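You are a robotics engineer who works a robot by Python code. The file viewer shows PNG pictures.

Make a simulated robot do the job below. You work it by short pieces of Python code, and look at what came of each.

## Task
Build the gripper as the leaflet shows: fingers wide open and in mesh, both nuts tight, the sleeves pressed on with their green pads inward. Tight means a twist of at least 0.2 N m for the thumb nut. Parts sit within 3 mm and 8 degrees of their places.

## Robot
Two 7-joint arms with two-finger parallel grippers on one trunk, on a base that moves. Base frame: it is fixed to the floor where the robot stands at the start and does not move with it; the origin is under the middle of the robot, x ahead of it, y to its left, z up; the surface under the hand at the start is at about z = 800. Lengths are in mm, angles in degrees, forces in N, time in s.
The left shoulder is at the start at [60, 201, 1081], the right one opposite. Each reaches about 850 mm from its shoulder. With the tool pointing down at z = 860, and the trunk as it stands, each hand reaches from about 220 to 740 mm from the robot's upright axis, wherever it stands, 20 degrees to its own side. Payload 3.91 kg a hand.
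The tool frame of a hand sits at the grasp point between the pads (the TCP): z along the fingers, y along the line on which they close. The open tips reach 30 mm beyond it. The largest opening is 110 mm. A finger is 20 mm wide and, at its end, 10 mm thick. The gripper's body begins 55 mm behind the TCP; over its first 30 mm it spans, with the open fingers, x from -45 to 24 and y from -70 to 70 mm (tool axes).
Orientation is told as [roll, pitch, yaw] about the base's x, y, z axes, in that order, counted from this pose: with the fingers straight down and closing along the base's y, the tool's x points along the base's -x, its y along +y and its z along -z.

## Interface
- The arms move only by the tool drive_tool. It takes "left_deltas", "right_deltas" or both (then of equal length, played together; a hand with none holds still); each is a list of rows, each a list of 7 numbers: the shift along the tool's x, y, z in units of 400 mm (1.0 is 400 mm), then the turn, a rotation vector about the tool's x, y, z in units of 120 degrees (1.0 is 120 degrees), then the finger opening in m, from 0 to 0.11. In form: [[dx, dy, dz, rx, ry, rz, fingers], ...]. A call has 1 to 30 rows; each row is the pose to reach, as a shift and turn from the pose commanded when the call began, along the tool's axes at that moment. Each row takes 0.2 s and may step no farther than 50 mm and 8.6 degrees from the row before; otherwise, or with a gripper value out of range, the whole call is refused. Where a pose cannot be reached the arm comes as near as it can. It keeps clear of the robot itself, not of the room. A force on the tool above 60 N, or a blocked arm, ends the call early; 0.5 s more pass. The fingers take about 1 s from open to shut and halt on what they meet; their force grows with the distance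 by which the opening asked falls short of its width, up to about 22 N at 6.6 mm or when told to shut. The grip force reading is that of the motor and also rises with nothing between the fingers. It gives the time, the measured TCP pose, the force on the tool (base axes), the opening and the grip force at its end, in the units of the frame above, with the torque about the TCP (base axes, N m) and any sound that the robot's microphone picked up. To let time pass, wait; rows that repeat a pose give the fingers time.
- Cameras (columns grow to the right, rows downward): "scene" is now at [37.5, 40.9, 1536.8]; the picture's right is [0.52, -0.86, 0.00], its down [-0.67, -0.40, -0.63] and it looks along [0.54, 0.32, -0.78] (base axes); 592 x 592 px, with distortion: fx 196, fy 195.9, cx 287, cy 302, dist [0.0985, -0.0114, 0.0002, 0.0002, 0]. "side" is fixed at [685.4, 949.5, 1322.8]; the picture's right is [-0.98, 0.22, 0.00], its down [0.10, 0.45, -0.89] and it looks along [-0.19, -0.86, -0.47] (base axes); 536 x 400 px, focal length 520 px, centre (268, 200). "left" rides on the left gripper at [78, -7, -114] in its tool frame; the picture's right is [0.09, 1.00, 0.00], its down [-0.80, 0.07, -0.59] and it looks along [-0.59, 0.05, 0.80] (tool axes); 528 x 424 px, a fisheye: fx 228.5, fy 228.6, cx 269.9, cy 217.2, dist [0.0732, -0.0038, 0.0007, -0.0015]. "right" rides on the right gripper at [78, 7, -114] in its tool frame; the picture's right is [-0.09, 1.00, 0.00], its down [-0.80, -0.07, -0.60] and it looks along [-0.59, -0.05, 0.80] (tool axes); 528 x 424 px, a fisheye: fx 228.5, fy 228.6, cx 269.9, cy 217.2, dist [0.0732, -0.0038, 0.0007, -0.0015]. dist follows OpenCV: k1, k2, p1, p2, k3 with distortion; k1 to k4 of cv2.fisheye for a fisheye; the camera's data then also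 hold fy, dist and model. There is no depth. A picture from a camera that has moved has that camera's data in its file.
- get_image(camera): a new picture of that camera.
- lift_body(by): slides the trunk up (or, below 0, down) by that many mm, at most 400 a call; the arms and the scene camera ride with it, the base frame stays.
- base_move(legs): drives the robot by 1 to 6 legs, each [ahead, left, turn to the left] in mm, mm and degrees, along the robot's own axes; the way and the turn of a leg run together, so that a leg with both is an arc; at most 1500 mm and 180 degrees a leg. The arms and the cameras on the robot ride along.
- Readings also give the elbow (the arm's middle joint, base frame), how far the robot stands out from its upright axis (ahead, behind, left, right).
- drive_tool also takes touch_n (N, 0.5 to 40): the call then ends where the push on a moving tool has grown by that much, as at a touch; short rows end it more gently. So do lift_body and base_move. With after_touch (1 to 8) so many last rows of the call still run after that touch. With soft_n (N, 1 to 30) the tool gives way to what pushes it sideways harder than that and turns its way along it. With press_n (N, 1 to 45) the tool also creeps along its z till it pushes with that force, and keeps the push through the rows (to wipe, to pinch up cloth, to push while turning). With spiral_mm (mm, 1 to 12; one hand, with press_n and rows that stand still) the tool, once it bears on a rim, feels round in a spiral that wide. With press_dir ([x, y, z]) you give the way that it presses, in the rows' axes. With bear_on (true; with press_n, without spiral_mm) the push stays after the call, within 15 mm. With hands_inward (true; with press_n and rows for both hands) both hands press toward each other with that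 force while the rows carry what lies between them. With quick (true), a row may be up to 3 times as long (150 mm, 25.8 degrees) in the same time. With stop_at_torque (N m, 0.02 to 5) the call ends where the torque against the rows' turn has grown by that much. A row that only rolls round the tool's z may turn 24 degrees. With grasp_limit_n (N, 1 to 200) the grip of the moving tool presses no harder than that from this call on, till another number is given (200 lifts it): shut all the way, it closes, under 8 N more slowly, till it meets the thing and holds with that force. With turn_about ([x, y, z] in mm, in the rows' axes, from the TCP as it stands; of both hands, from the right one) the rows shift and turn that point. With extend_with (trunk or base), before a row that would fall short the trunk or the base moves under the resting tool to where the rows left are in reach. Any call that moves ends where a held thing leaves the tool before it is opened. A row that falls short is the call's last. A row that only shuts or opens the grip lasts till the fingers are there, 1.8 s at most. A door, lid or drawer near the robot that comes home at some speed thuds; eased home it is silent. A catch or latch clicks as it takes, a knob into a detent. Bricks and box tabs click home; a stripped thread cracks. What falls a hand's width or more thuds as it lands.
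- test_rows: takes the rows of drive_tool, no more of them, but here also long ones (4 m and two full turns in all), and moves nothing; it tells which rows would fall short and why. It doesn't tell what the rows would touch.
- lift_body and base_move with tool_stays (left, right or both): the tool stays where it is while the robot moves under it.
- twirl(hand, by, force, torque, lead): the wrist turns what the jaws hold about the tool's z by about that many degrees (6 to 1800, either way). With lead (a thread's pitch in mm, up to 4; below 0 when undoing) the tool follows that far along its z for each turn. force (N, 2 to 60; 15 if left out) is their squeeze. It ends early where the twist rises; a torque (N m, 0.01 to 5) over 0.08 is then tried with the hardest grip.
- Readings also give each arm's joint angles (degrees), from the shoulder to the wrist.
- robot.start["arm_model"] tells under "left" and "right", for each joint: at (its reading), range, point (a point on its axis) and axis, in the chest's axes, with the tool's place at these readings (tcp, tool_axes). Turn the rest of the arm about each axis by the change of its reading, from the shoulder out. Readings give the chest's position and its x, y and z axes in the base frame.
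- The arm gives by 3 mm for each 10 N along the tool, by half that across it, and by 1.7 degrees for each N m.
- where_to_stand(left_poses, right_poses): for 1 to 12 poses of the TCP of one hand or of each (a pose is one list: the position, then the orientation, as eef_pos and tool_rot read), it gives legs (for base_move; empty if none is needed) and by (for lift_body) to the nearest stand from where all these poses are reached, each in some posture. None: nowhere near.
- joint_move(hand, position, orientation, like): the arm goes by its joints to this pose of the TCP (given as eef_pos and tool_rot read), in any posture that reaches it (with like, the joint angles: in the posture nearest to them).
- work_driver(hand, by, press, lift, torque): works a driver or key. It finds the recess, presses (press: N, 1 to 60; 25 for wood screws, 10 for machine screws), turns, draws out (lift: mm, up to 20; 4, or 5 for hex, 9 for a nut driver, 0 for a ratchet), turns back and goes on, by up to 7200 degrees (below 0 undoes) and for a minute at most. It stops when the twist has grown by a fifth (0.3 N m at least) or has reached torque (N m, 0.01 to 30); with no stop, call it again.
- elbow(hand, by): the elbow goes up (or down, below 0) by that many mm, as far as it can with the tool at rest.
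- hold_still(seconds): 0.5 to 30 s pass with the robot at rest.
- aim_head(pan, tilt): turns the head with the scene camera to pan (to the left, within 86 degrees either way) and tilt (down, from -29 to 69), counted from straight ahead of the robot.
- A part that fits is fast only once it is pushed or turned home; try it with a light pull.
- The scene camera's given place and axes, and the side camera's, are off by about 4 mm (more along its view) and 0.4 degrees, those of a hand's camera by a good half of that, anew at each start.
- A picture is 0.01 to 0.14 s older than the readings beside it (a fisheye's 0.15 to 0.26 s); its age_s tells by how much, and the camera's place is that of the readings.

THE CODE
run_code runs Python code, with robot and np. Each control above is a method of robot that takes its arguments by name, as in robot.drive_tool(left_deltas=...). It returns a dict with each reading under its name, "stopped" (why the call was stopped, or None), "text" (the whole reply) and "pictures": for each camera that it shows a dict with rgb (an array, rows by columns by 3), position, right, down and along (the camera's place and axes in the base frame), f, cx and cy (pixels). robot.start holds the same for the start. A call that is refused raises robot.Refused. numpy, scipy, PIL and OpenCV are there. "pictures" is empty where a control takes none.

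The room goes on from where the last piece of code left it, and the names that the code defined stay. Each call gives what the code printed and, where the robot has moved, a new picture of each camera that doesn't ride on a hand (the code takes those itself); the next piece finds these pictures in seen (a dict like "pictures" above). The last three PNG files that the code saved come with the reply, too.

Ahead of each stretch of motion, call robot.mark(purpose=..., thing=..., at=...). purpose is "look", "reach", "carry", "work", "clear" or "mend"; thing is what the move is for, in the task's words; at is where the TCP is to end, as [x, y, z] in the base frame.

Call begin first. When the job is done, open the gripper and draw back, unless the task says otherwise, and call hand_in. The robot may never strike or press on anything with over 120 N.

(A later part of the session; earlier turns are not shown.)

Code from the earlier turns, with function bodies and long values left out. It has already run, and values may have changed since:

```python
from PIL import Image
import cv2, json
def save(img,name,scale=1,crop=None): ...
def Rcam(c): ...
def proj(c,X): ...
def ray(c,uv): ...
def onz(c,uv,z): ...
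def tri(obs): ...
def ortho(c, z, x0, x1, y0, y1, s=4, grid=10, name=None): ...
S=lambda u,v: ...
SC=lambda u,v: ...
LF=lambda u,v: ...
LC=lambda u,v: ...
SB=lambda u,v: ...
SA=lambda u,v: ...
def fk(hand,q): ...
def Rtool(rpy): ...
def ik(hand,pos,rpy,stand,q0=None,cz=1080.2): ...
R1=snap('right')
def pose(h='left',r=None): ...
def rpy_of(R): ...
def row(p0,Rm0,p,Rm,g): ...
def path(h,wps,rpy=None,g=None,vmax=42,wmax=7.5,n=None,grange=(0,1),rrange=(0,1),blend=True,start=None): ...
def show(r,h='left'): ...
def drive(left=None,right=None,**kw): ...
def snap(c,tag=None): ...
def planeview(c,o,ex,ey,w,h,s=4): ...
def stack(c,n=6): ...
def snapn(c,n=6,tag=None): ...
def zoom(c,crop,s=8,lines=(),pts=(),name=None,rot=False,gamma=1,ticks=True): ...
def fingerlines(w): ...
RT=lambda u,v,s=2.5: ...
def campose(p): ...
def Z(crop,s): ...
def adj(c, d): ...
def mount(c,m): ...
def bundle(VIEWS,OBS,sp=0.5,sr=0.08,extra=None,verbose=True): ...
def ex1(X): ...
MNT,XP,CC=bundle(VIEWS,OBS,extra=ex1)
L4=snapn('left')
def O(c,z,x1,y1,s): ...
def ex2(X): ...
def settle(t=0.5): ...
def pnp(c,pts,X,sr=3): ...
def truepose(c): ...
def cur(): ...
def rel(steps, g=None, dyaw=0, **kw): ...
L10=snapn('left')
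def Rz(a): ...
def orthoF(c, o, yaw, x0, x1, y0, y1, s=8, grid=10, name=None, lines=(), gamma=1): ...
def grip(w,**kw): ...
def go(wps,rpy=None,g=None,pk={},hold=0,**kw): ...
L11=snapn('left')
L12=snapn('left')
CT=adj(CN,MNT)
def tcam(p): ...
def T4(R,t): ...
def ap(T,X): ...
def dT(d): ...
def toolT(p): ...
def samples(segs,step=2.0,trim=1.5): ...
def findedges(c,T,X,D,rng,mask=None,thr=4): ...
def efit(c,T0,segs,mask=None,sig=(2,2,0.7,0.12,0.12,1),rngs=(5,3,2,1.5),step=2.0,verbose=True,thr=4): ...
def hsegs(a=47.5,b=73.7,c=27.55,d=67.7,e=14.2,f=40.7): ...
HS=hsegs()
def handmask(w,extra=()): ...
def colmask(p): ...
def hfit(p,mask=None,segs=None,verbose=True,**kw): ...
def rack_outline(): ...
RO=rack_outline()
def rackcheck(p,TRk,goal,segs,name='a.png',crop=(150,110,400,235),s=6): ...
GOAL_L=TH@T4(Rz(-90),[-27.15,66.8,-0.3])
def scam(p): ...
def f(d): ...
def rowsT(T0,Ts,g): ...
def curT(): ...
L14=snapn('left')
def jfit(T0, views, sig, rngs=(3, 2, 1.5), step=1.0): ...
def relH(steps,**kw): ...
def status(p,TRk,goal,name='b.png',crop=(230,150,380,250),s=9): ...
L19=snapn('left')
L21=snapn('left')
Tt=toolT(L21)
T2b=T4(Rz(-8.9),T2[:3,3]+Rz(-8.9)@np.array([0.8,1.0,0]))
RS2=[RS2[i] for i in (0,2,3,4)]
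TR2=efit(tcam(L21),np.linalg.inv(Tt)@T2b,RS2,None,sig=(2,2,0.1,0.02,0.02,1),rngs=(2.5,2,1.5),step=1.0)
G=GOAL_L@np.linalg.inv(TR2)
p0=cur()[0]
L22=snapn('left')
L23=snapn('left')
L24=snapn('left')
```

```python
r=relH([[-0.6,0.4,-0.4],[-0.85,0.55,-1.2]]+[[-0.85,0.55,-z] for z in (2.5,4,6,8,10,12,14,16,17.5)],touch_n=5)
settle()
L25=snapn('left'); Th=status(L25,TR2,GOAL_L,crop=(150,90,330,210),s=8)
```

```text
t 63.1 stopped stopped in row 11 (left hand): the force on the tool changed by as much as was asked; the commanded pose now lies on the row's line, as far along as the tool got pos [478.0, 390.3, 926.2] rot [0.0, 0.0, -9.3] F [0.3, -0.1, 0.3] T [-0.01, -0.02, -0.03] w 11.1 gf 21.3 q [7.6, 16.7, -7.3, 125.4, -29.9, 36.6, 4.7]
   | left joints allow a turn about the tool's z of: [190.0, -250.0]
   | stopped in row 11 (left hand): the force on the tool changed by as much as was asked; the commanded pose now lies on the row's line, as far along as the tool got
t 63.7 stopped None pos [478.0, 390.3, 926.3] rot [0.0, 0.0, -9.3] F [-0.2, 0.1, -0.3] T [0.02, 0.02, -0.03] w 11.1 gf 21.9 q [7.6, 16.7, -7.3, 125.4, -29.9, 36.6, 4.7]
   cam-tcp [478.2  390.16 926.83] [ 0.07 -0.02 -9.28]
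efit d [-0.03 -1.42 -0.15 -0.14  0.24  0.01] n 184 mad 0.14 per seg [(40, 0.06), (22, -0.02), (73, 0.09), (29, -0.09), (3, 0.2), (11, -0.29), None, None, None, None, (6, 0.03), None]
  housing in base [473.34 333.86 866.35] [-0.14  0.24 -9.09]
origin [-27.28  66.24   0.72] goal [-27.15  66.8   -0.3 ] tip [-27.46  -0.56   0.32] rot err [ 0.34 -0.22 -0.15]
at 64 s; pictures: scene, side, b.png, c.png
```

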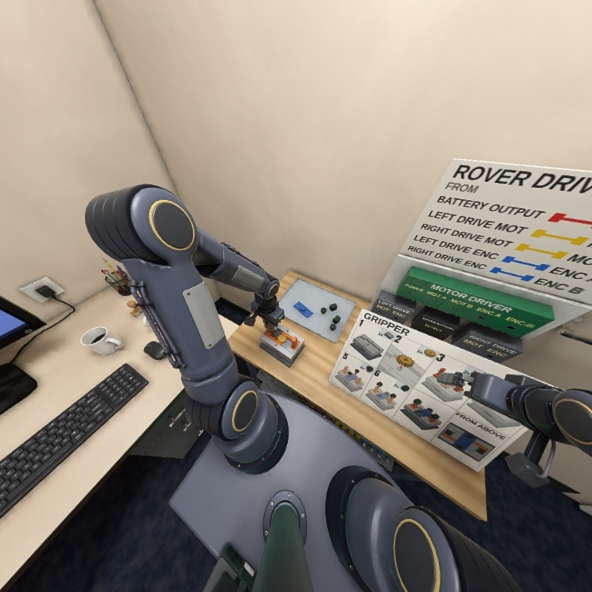

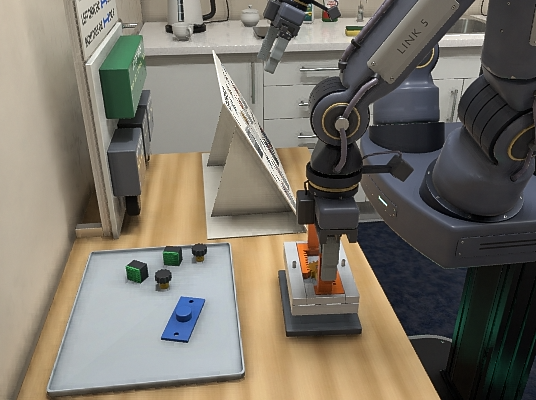

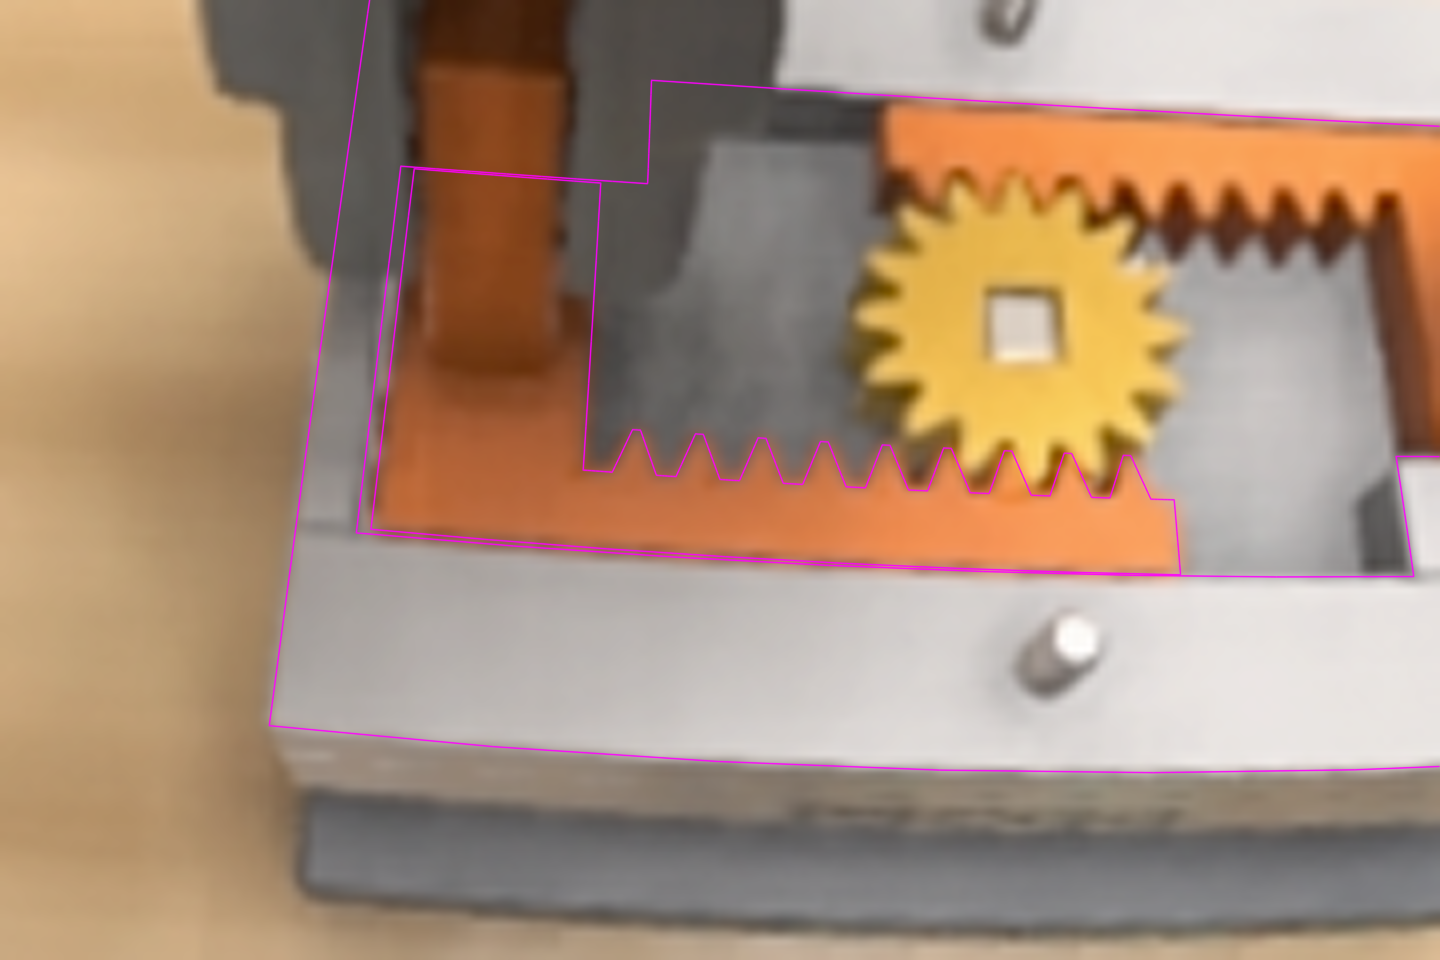

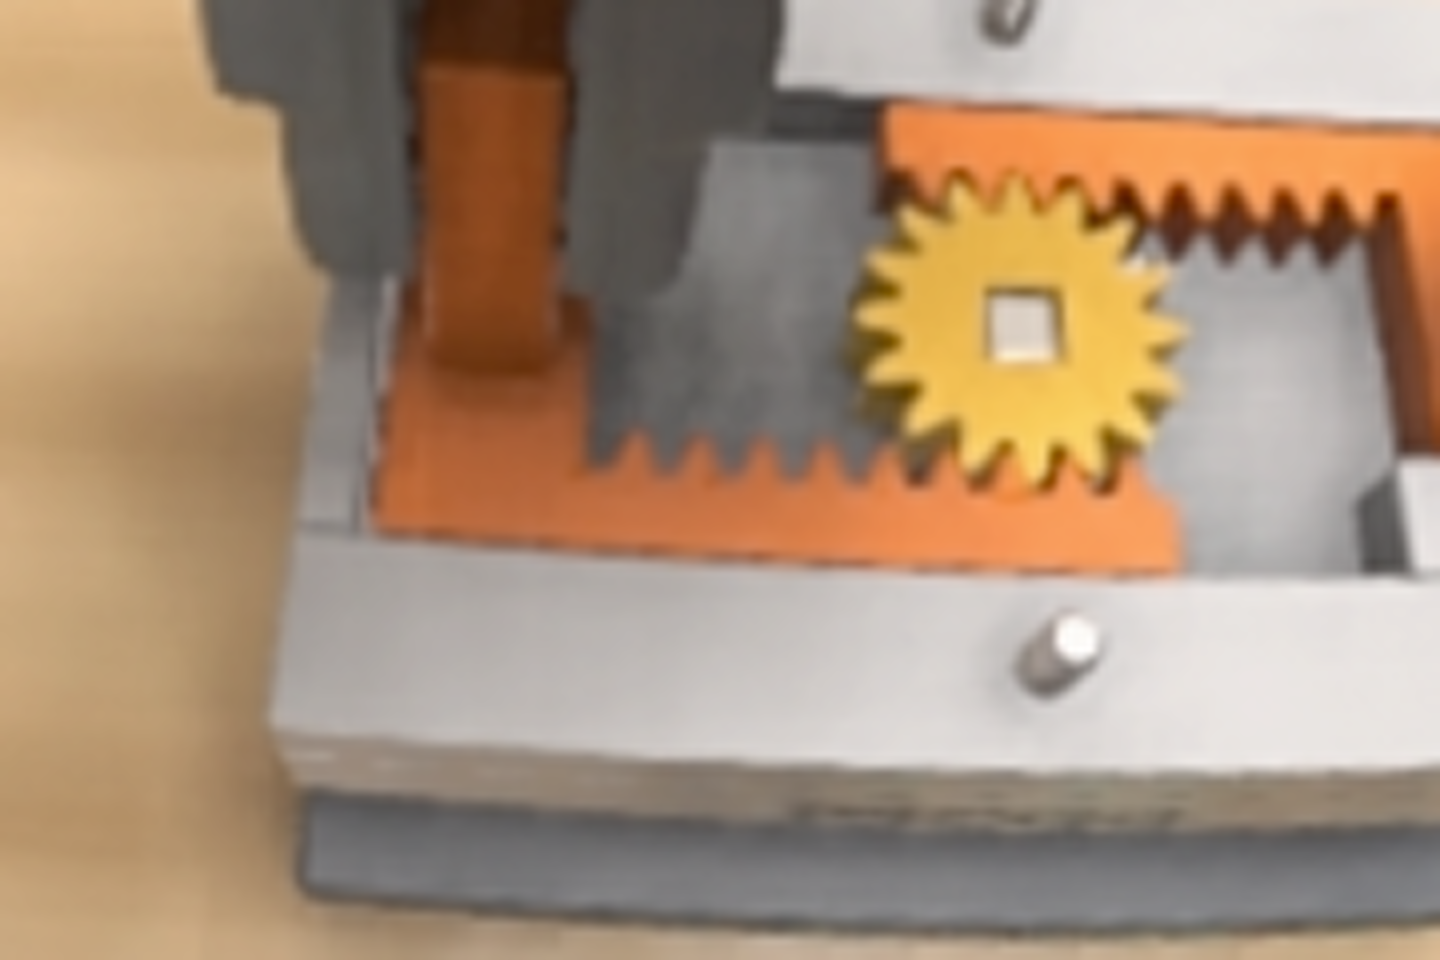

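```python
BO=np.array([(46.9,19,0),(46.9,-19,0),(-46.9,-19,0),(-46.9,19,0),(46.9,19,0)])
def circ(cx,cy,r,z=0,n=24): t=np.linspace(0,2*np.pi,n+1); return np.stack([cx+r*np.cos(t),cy+r*np.sin(t),np.full_like(t,z)],1)
ims=[orthoF(mount(p,MNT),[677.6,333,806.3],68.7,-55,55,-27,27,9,10,lines=[BO,circ(37.3,0,3.5),circ(-37.3,0,3.5)]) for p in (L11,L12,L21)]
Image.fromarray(np.hstack(ims)).save('a.png')
orthoF(mount(L4,MNT),[0,0,828],0,610,790,140,280,7,10,'b.png');
orthoF(mount(R1,MNT if False else np.zeros(6)),[0,0,828],0,610,790,140,280,6,10,'c.png');
```

```text
at 64 s; pictures: a.png, b.png, c.png
```

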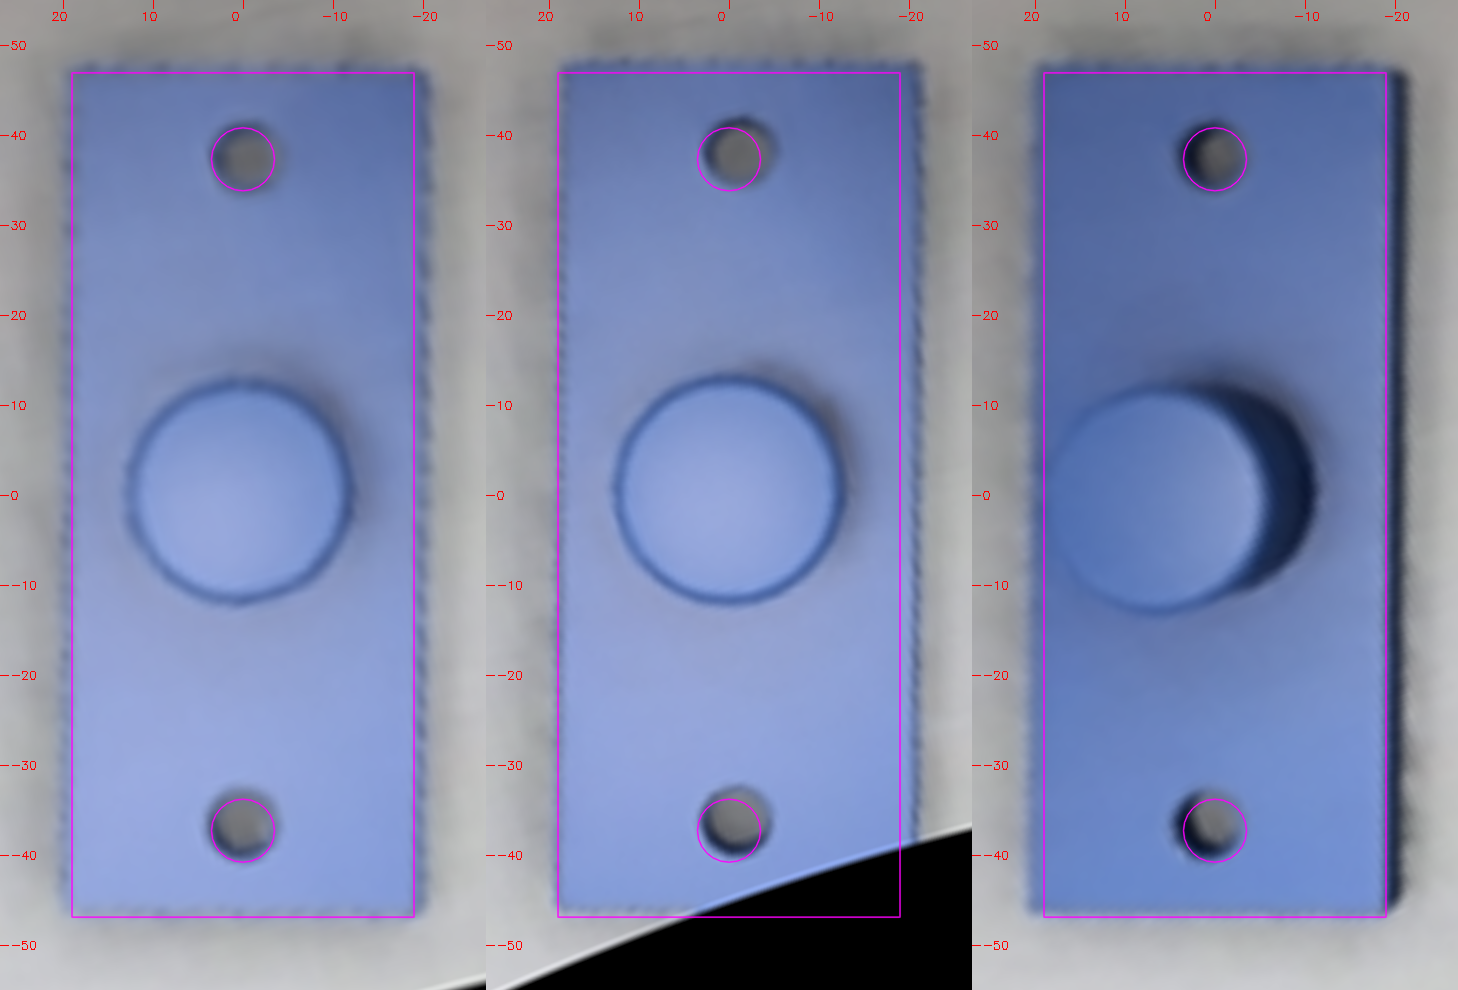

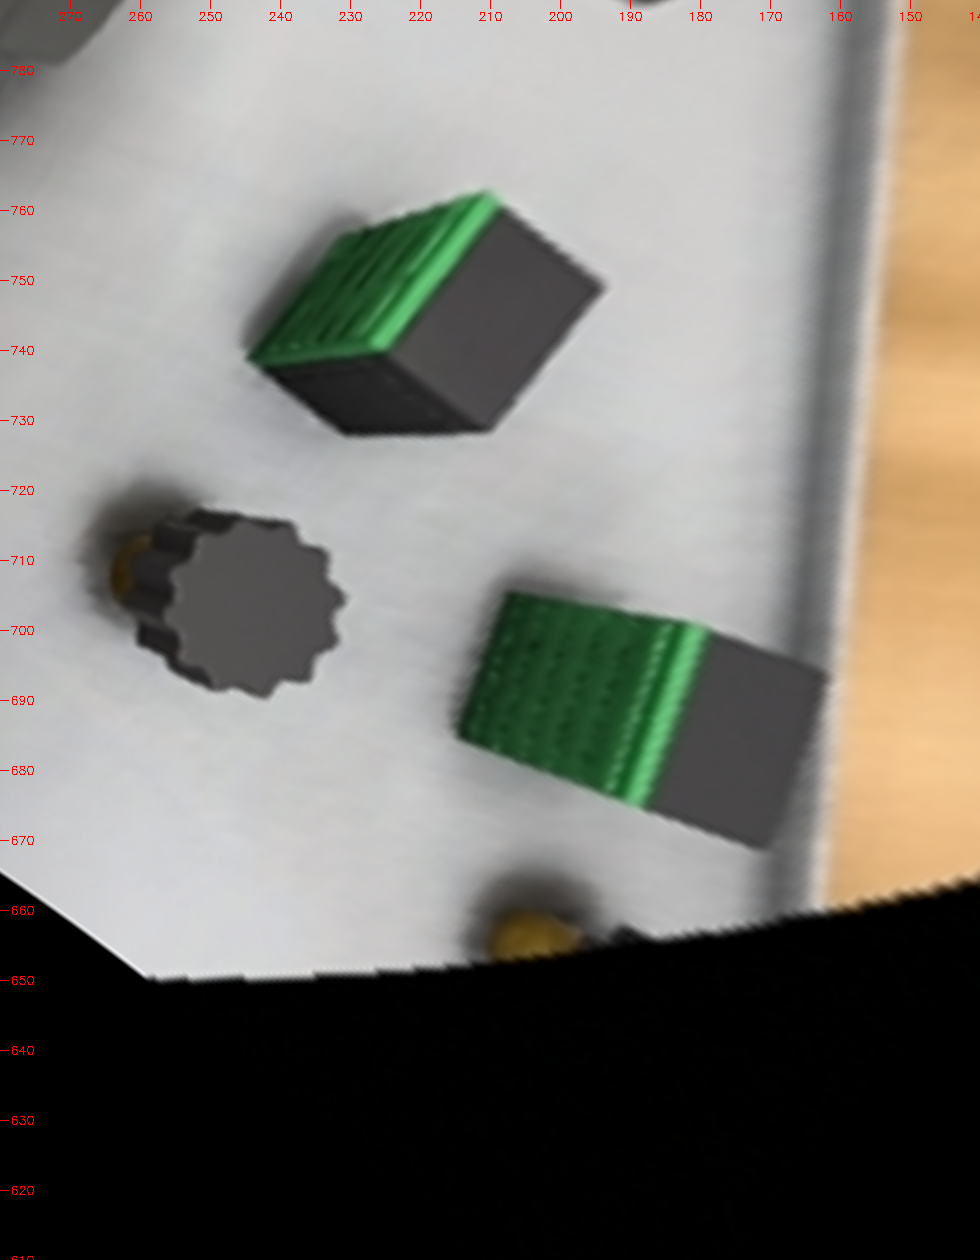

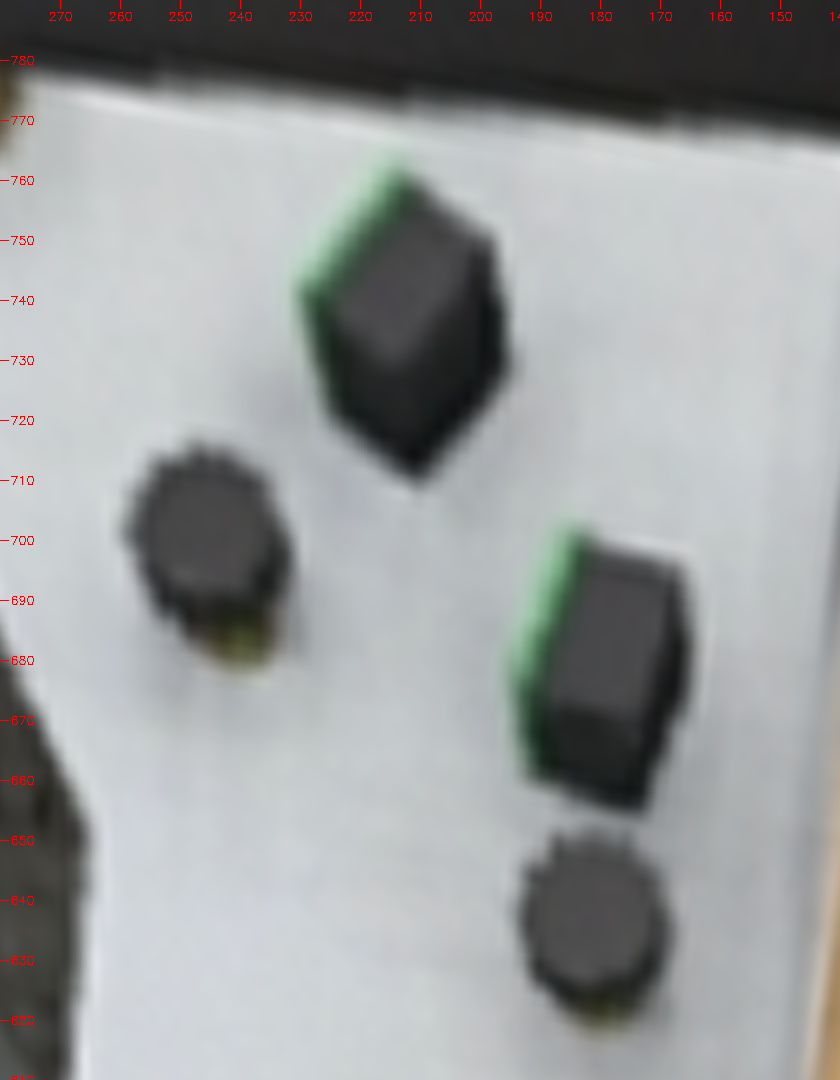

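```python
robot.mark(purpose='clear',thing='second rack finger',at=[478,390.3,926])
grip(0.026)
robot.mark(purpose='reach',thing='blue bridge',at=[678,333,838.5])
go([[479,390.5,1000],[650,340,945],[678,333.1,866]],[0,0,68.5],g=0.04,pk=dict(rrange=(0.13,0.93)))
settle()
L26=snapn('left'); S26=snapn('side')
BO=np.array([(47.2,20,0),(47.2,-20,0),(-47.2,-20,0),(-47.2,20,0),(47.2,20,0)])
orthoF(mount(L26,MNT),[678,333.1,806.3],68.5,-55,55,-27,27,9,10,'a.png',lines=[BO,circ(37.2,0,4),circ(-37.2,0,4)])
print(campose(L26)[0])
zoom(S26,(275,190,370,322),8,name='c.png');
```

```text
t 64.4 stopped None pos [477.5, 390.8, 925.7] rot [0.0, 0.0, -9.3] F [0.9, 0.2, 0.1] T [0.0, 0.0, 0.04] w 26.2 gf 0.1 q [7.7, 16.8, -7.3, 125.4, -29.9, 36.5, 4.6]
   | left joints allow a turn about the tool's z of: [190.0, -250.0]
t 68.2 stopped None pos [678.8, 333.9, 863.9] rot [-0.2, -0.3, 68.5] F [-0.2, 0.4, -0.2] T [0.01, 0.01, -0.01] w 39.3 gf 0.0 q [-3.8, 50.8, -15.9, 83.1, -11.1, 45.3, 74.6]
   | left joints allow a turn about the tool's z of: [280.0, -140.0]
   tcp [679.17 335.2  864.05] [-0.09 -0.33 68.54] target [678.  333.1 866. ] [0, 0, 68.5] rows 16
t 68.7 stopped None pos [678.7, 333.9, 864.0] rot [-0.1, -0.3, 68.5] F [-0.4, -0.9, 0.3] T [0.0, 0.03, 0.0] w 39.3 gf 0.0 q [-3.8, 50.8, -15.9, 83.1, -11.1, 45.3, 74.6]
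   cam-tcp [679.07 335.2  864.15] [-3.000e-02 -3.300e-01  6.853e+01]
[679.44992947 336.4985829  864.29922914]
at 69 s; pictures: scene, side, a.png, c.png
```

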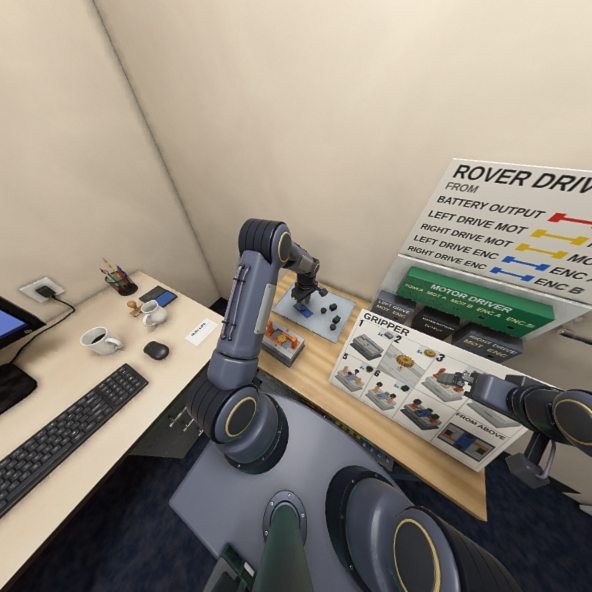

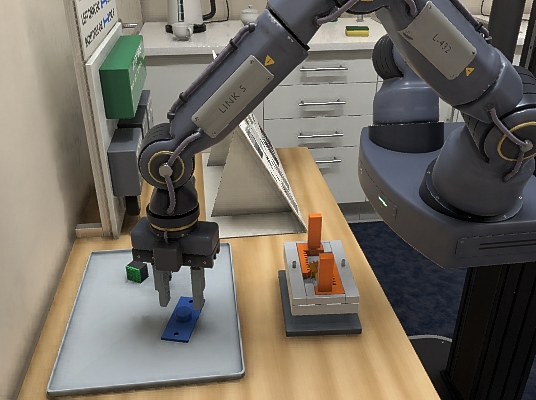

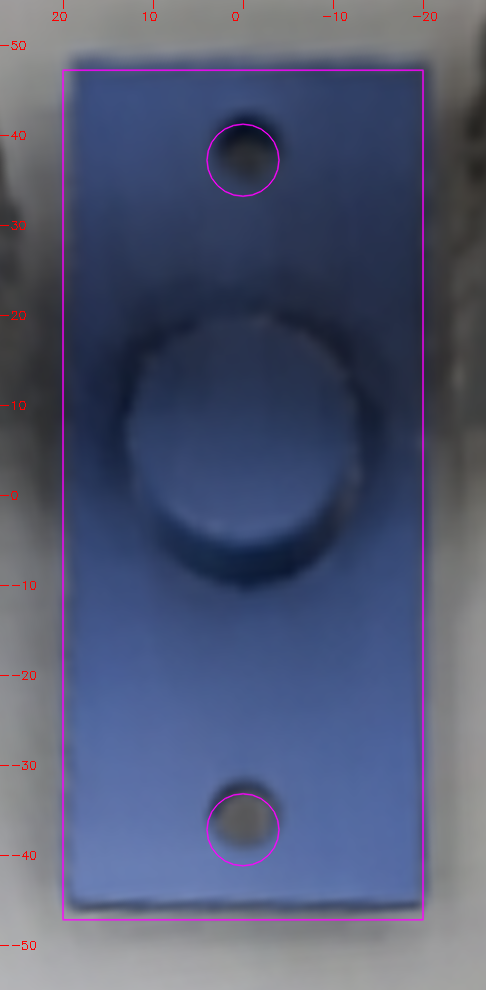

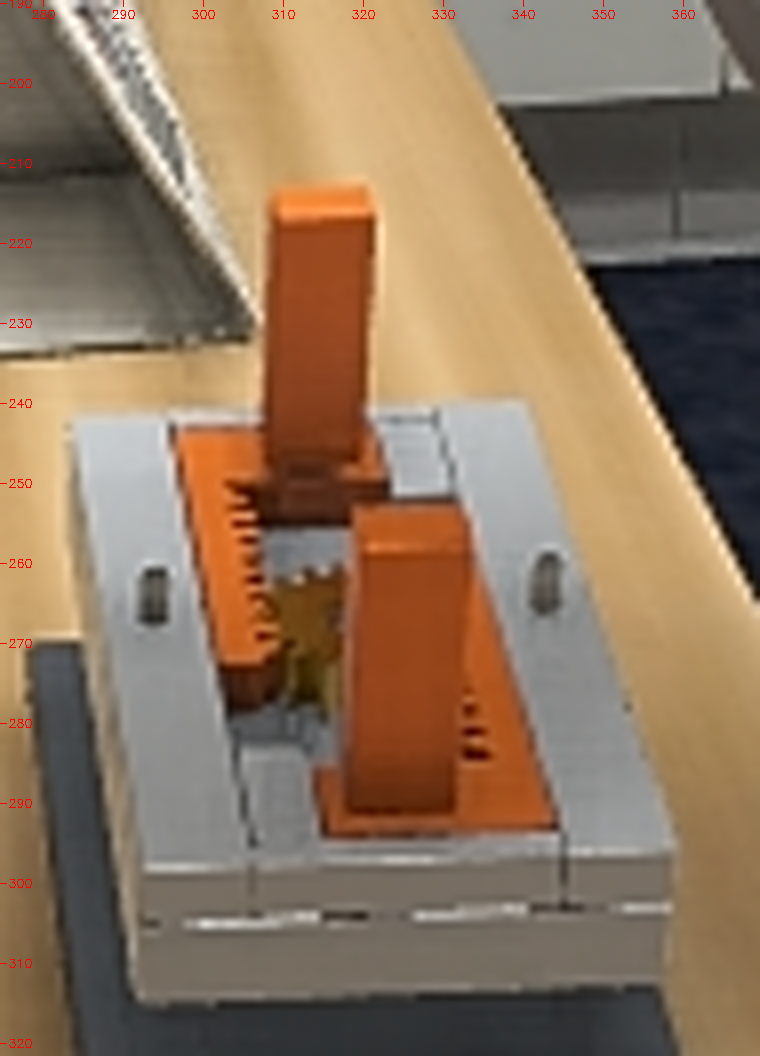

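```python
st=cur(); p0=st[0]
rows=path('left',[[p0[0]-0.3,p0[1]-2.0,838.6]],[0,0,68.5],g=0.036,start=st,vmax=10)
rows.append(rows[-1]); rows.append(rows[-1][:6]+[0.0])
r=drive(rows); print(cur()[0],rpy_of(cur()[1]))
L27=snapn('left'); Tt=toolT(L27)
BS=[((-47.2,-20,0),(-47.2,20,0)),((47.2,-9,0),(47.2,9,0)),((-47.2,20,0),(-16,20,0)),((-47.2,-20,0),(-16,-20,0))]
hs=[]
for cx in(-37.2,37.2):
    c_=circ(cx,0,4,n=8); hs+=[(tuple(c_[i]),tuple(c_[i+1])) for i in range(8)]
T0=np.linalg.inv(Tt)@T4(Rz(68.5),[678.6,333.3,806.3])
TB=efit(tcam(L27),T0,BS,None,sig=(2,2,0.1,0.02,0.02,2),rngs=(3,2,1.5),step=1.0)
print(np.round(TB,3))
zoom(tcam(L27),(210,100,320,240),8,[ap(TB,BO),ap(TB,circ(37.2,0,4)),ap(TB,circ(-37.2,0,4))],name='a.png',rot=True,ticks=False,gamma=0.7);
```

```text
t 70.2 stopped None pos [677.3, 331.6, 840.8] rot [0.3, 0.3, 68.6] F [-0.5, -2.1, 1.7] T [0.0, 0.05, 0.04] w 22.7 gf 22.2 q [-2.6, 53.8, -15.6, 82.4, -10.6, 43.3, 74.3]
   | left joints allow a turn about the tool's z of: [280.0, -140.0]
[676.91994794 332.67169534 840.52607422] [ 0.32613558  0.29330048 68.59770819]
efit d [-1.47  1.38  0.87  0.   -0.    0.23] n 112 mad 0.17 per seg [(38, 0.12), (16, -0.2), (29, 0.12), (29, -0.06)]
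[[-1.0000e+00  2.0000e-03  5.0000e-03  1.0100e-01]
 [ 2.0000e-03  1.0000e+00  6.0000e-03 -1.4700e-01]
 [-5.0000e-03  6.0000e-03 -1.0000e+00  3.3362e+01]
 [ 0.0000e+00  0.0000e+00  0.0000e+00  1.0000e+00]]
at 70 s; pictures: scene, side, a.png
```

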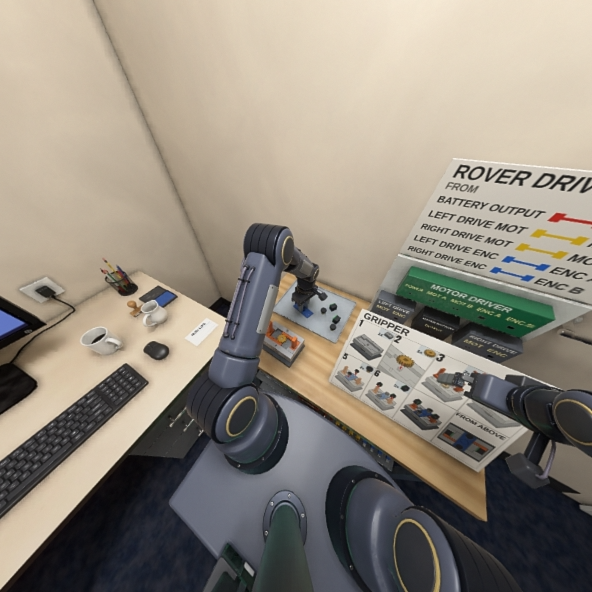

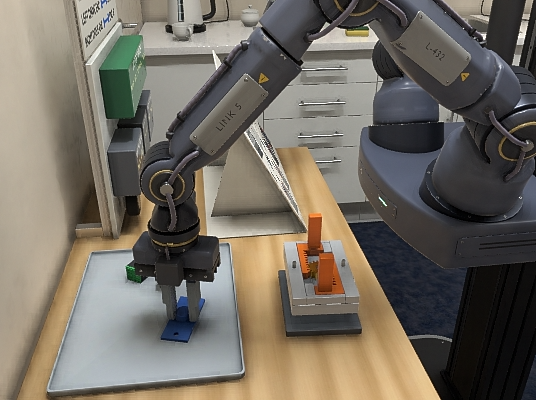

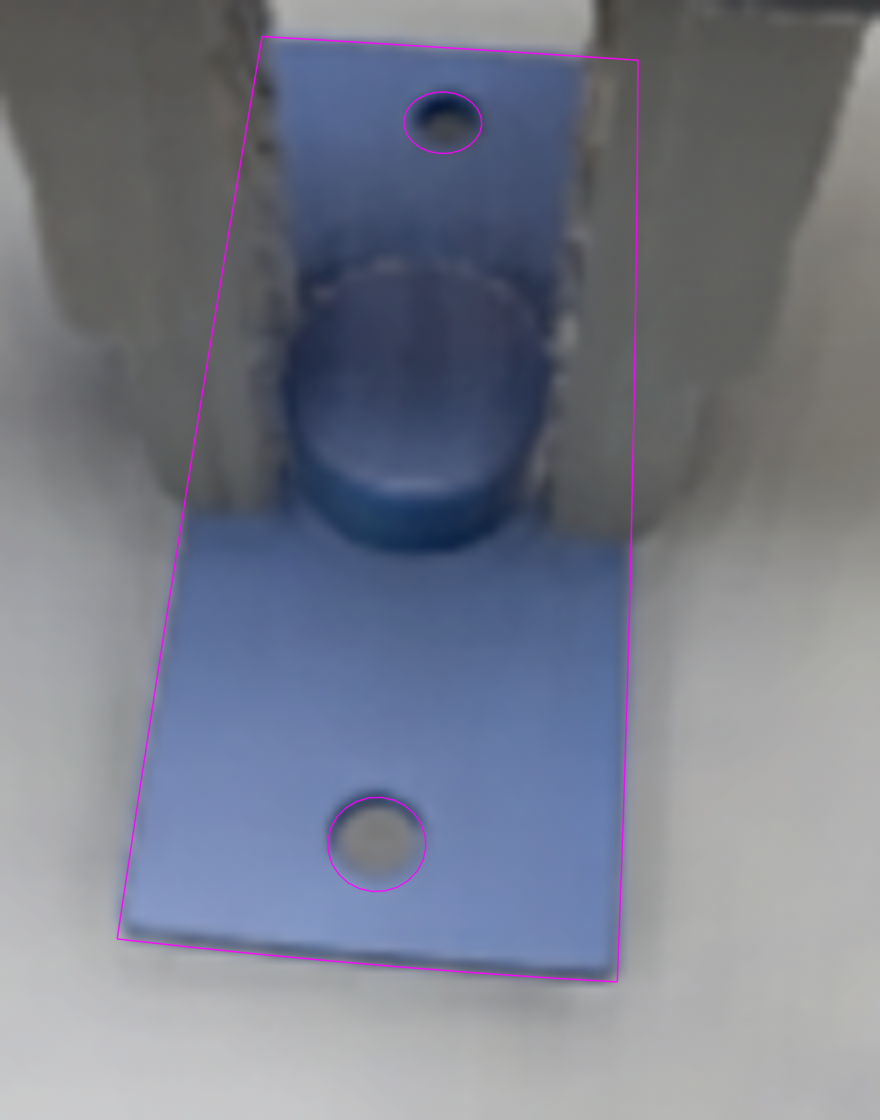

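```python
robot.mark(purpose='carry',thing='blue bridge',at=[473.5,335,904.5])
go([[675,333,950],[490,335,955],[473.5,335,928]],[0,0,-9.1],pk=dict(rrange=(0.08,0.74)))
settle()
L28=snapn('left')
TB=TB@T4(np.eye(3),[0.4,0,-0.3])
def bstatus(p,TB):
    G=ap(TB,np.r_[BO,BO+[0,0,-4]])
    m=np.zeros((424,528),np.uint8); cv2.fillConvexPoly(m,cv2.convexHull(np.round(proj(CT,G)).astype(np.int32)),1)
    Th=hfit(p,cv2.dilate(m,np.ones((7,7),np.uint8))>0,segs=HS[:4],sig=(2,2,1.0,0.2,0.2,1))
    A=np.linalg.inv(Th)@TB
    print('holes in H',np.round(ap(A,[(37.2,0,0),(-37.2,0,0)]),2))
    zoom(tcam(p),(160,70,370,240),6.5,[ap(TB,BO),ap(TB,circ(37.2,0,4)),ap(TB,circ(-37.2,0,4)),ap(Th,circ(37.3,0,2.5,12)),ap(Th,circ(-37.3,0,2.5,12))]+[ap(Th,q) for q in HS[:4]],name='a.png',rot=True,ticks=False,gamma=0.8)
    return Th
Th=bstatus(L28,TB)
```

```text
t 74.7 stopped None pos [475.8, 335.8, 926.7] rot [0.0, -0.2, -9.2] F [-0.1, -0.1, -0.7] T [-0.01, 0.0, 0.01] w 22.7 gf 21.7 q [2.1, 19.0, -2.0, 127.6, -33.7, 36.6, 19.1]
   | left joints allow a turn about the tool's z of: [210.0, -250.0]
   tcp [475.75 336.28 926.92] [ 0.04 -0.22 -9.27] target [473.5 335.  928. ] [0, 0, -9.1] rows 20
t 75.2 stopped None pos [475.8, 335.9, 926.6] rot [0.0, -0.2, -9.2] F [0.4, 0.7, -0.7] T [0.01, 0.01, 0.0] w 22.7 gf 21.9 q [2.1, 19.0, -2.0, 127.6, -33.7, 36.6, 19.1]
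   cam-tcp [475.74 336.34 926.82] [ 0.04 -0.22 -9.25]
efit d [ 0.3   0.41 -0.11 -0.03  0.23 -0.03] n 136 mad 0.14 per seg [(16, 0.08), (24, -0.05), (73, 0.01), (23, -0.11)]
  housing in base [473.96 335.61 866.39] [-0.03  0.23 -9.13]
holes in H [[ 39.15   0.87  27.26]
 [-35.24   0.86  26.3 ]]
at 75 s; pictures: scene, side, a.png
```

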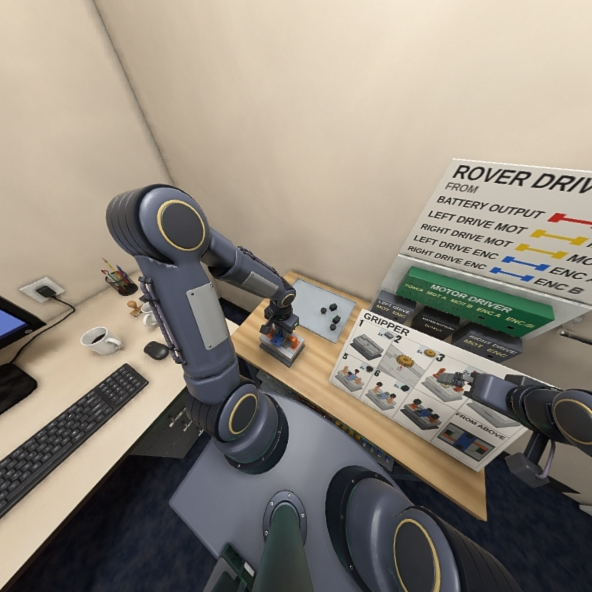

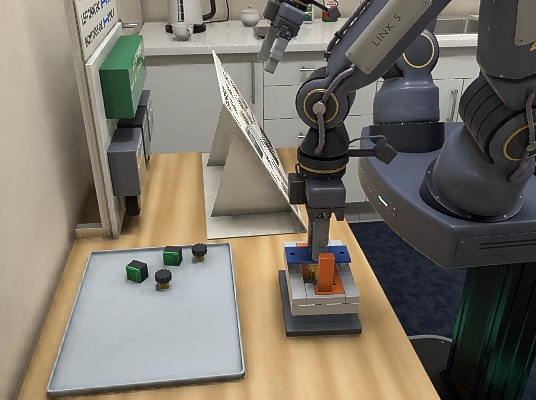

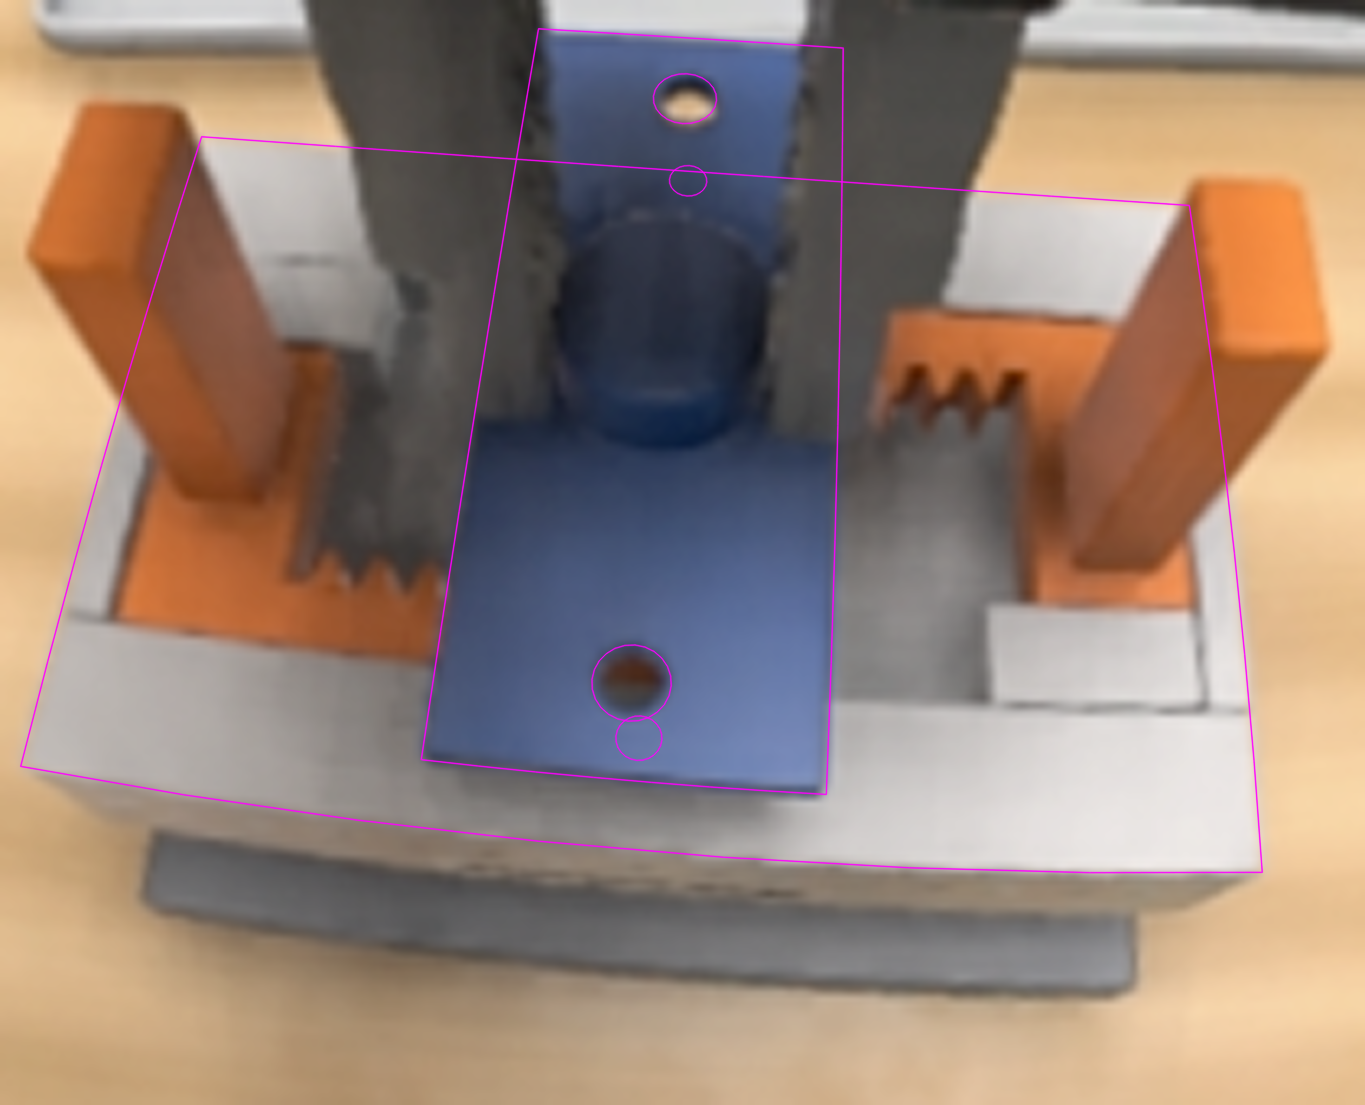

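```python
r=relH([[-1.0,-0.45,-2],[-1.8,-0.8,-5.5]]+[[-1.85,-0.8,-z] for z in (9,12,15,18,20.5,22.5,24.5,26.5)],touch_n=3.5)
settle()
L29=snapn('left'); Th=bstatus(L29,TB)
```

```text
t 76.7 stopped stopped in row 5 (left hand): the force on the tool changed by as much as was asked; the commanded pose now lies on the row's line, as far along as the tool got pos [473.2, 334.2, 917.6] rot [0.1, -0.1, -9.3] F [-1.5, 1.4, -0.5] T [0.07, 0.03, -0.07] w 22.7 gf 21.6 q [1.7, 20.4, -2.8, 128.5, -35.2, 34.5, 20.7]
   | left joints allow a turn about the tool's z of: [210.0, -250.0]
   | stopped in row 5 (left hand): the force on the tool changed by as much as was asked; the commanded pose now lies on the row's line, as far along as the tool got
t 77.2 stopped None pos [473.2, 334.2, 917.6] rot [0.1, -0.1, -9.3] F [-1.5, 1.9, -0.7] T [0.04, 0.0, -0.06] w 22.7 gf 22.3 q [1.7, 20.4, -2.8, 128.4, -35.2, 34.6, 20.7]
   cam-tcp [472.94 334.71 917.51] [ 0.15 -0.16 -9.3 ]
efit d [ 0.46  0.2  -0.1   0.06  0.23  0.03] n 117 mad 0.13 per seg [(14, 0.06), (25, -0.03), (55, 0.03), (23, -0.04)]
  housing in base [474.09 335.37 866.4 ] [ 0.06  0.23 -9.07]
holes in H [[ 36.49  -0.94  17.89]
 [-37.9   -0.81  17.01]]
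at 77 s; pictures: scene, side, a.png
```

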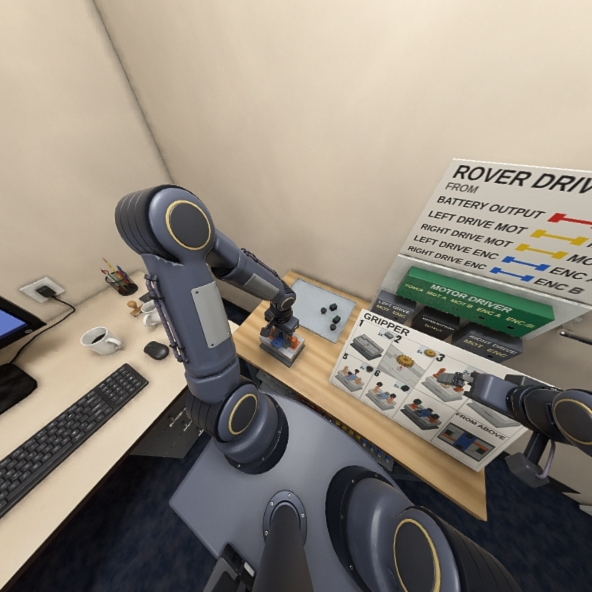

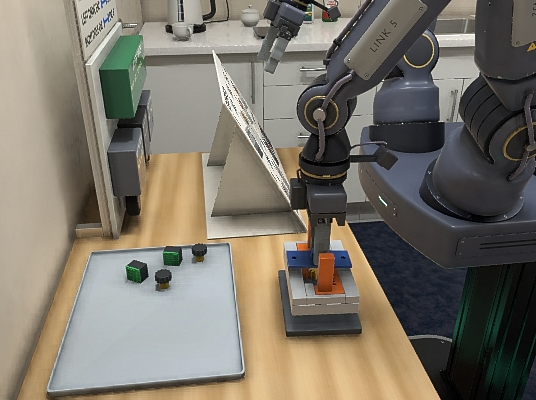

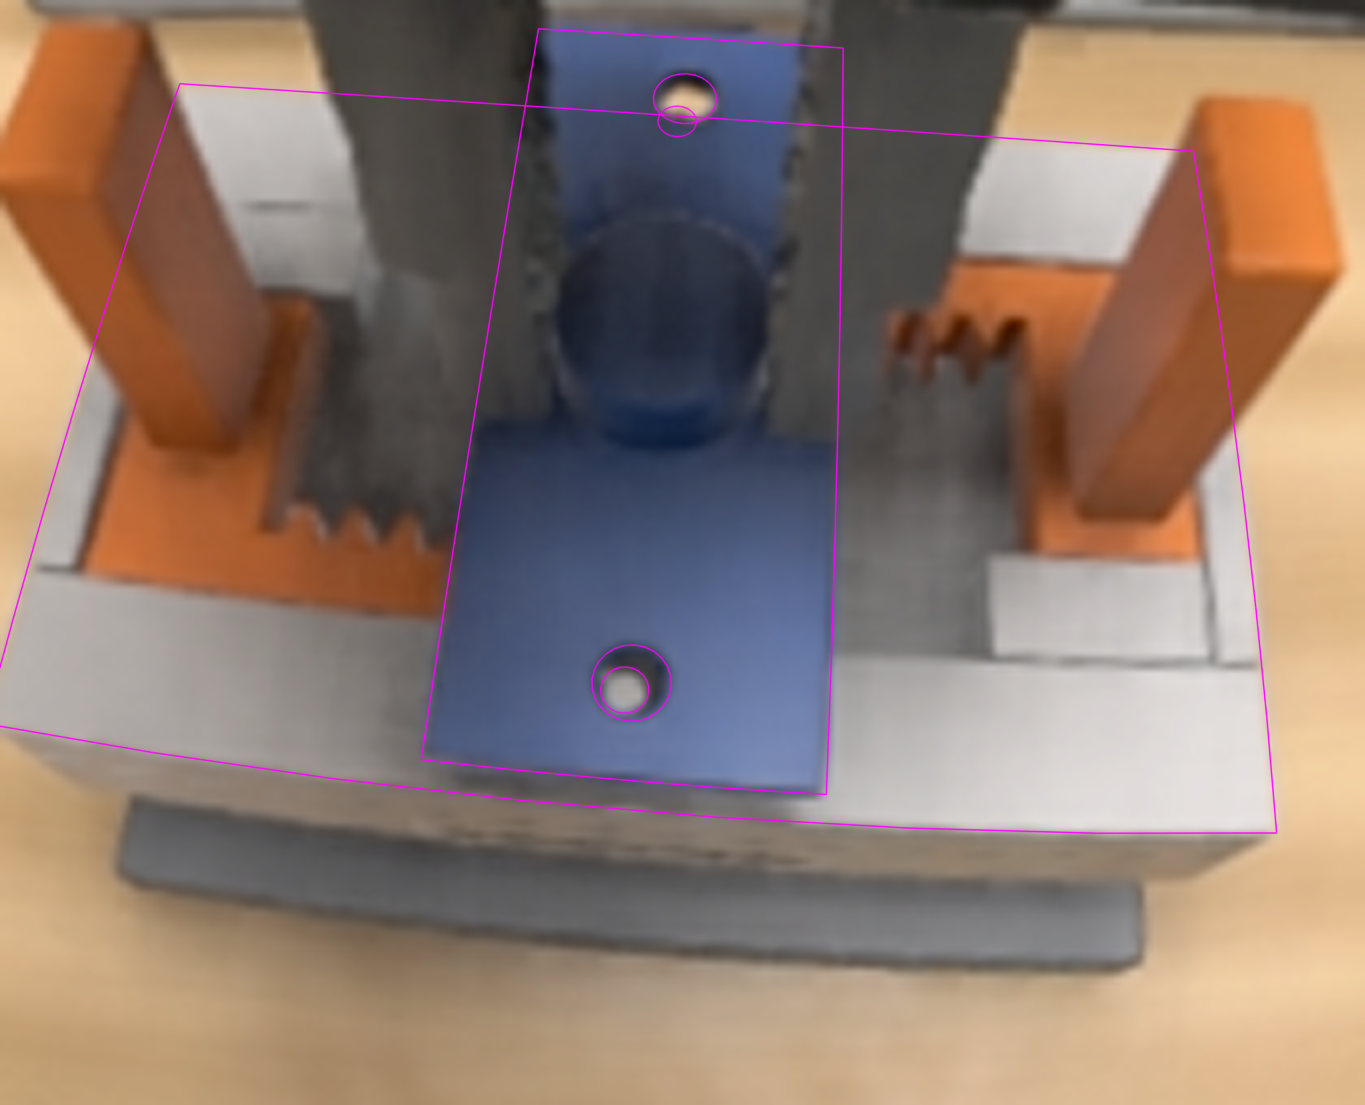

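```python
ci=np.linalg.inv(Th); Cs=dict(tcam(L29)); Cs=dict(Cs,position=ap(ci,CT['position']),right=ci[:3,:3]@CT['right'],down=ci[:3,:3]@CT['down'],along=ci[:3,:3]@CT['along'])
a=orthoF(Cs,[-37.3,0,17],0,-10,10,-10,10,30,2); b=orthoF(Cs,[-37.3,0,13],0,-10,10,-10,10,30,2)
Image.fromarray(np.hstack([a,b])).save('a.png')
S29=snapn('side'); zoom(S29,(280,235,365,290),14,name='b.png');
def incam(p,Th):
    ci=np.linalg.inv(Th); return dict(tcam(p),position=ap(ci,CT['position']),right=ci[:3,:3]@CT['right'],down=ci[:3,:3]@CT['down'],along=ci[:3,:3]@CT['along'])
ims=[]
for p in (L25,L19,L10,L14):
    c_=incam(p,hfit(p,verbose=False)); ims.append(np.vstack([orthoF(c_,[sx*37.3,0,12.5],0,-8,8,-8,8,20,2,lines=[circ(0,0,2.5)]) for sx in (1,-1)]))
Image.fromarray(np.hstack(ims)).save('c.png')
```

```text
at 77 s; pictures: a.png, b.png, c.png
```

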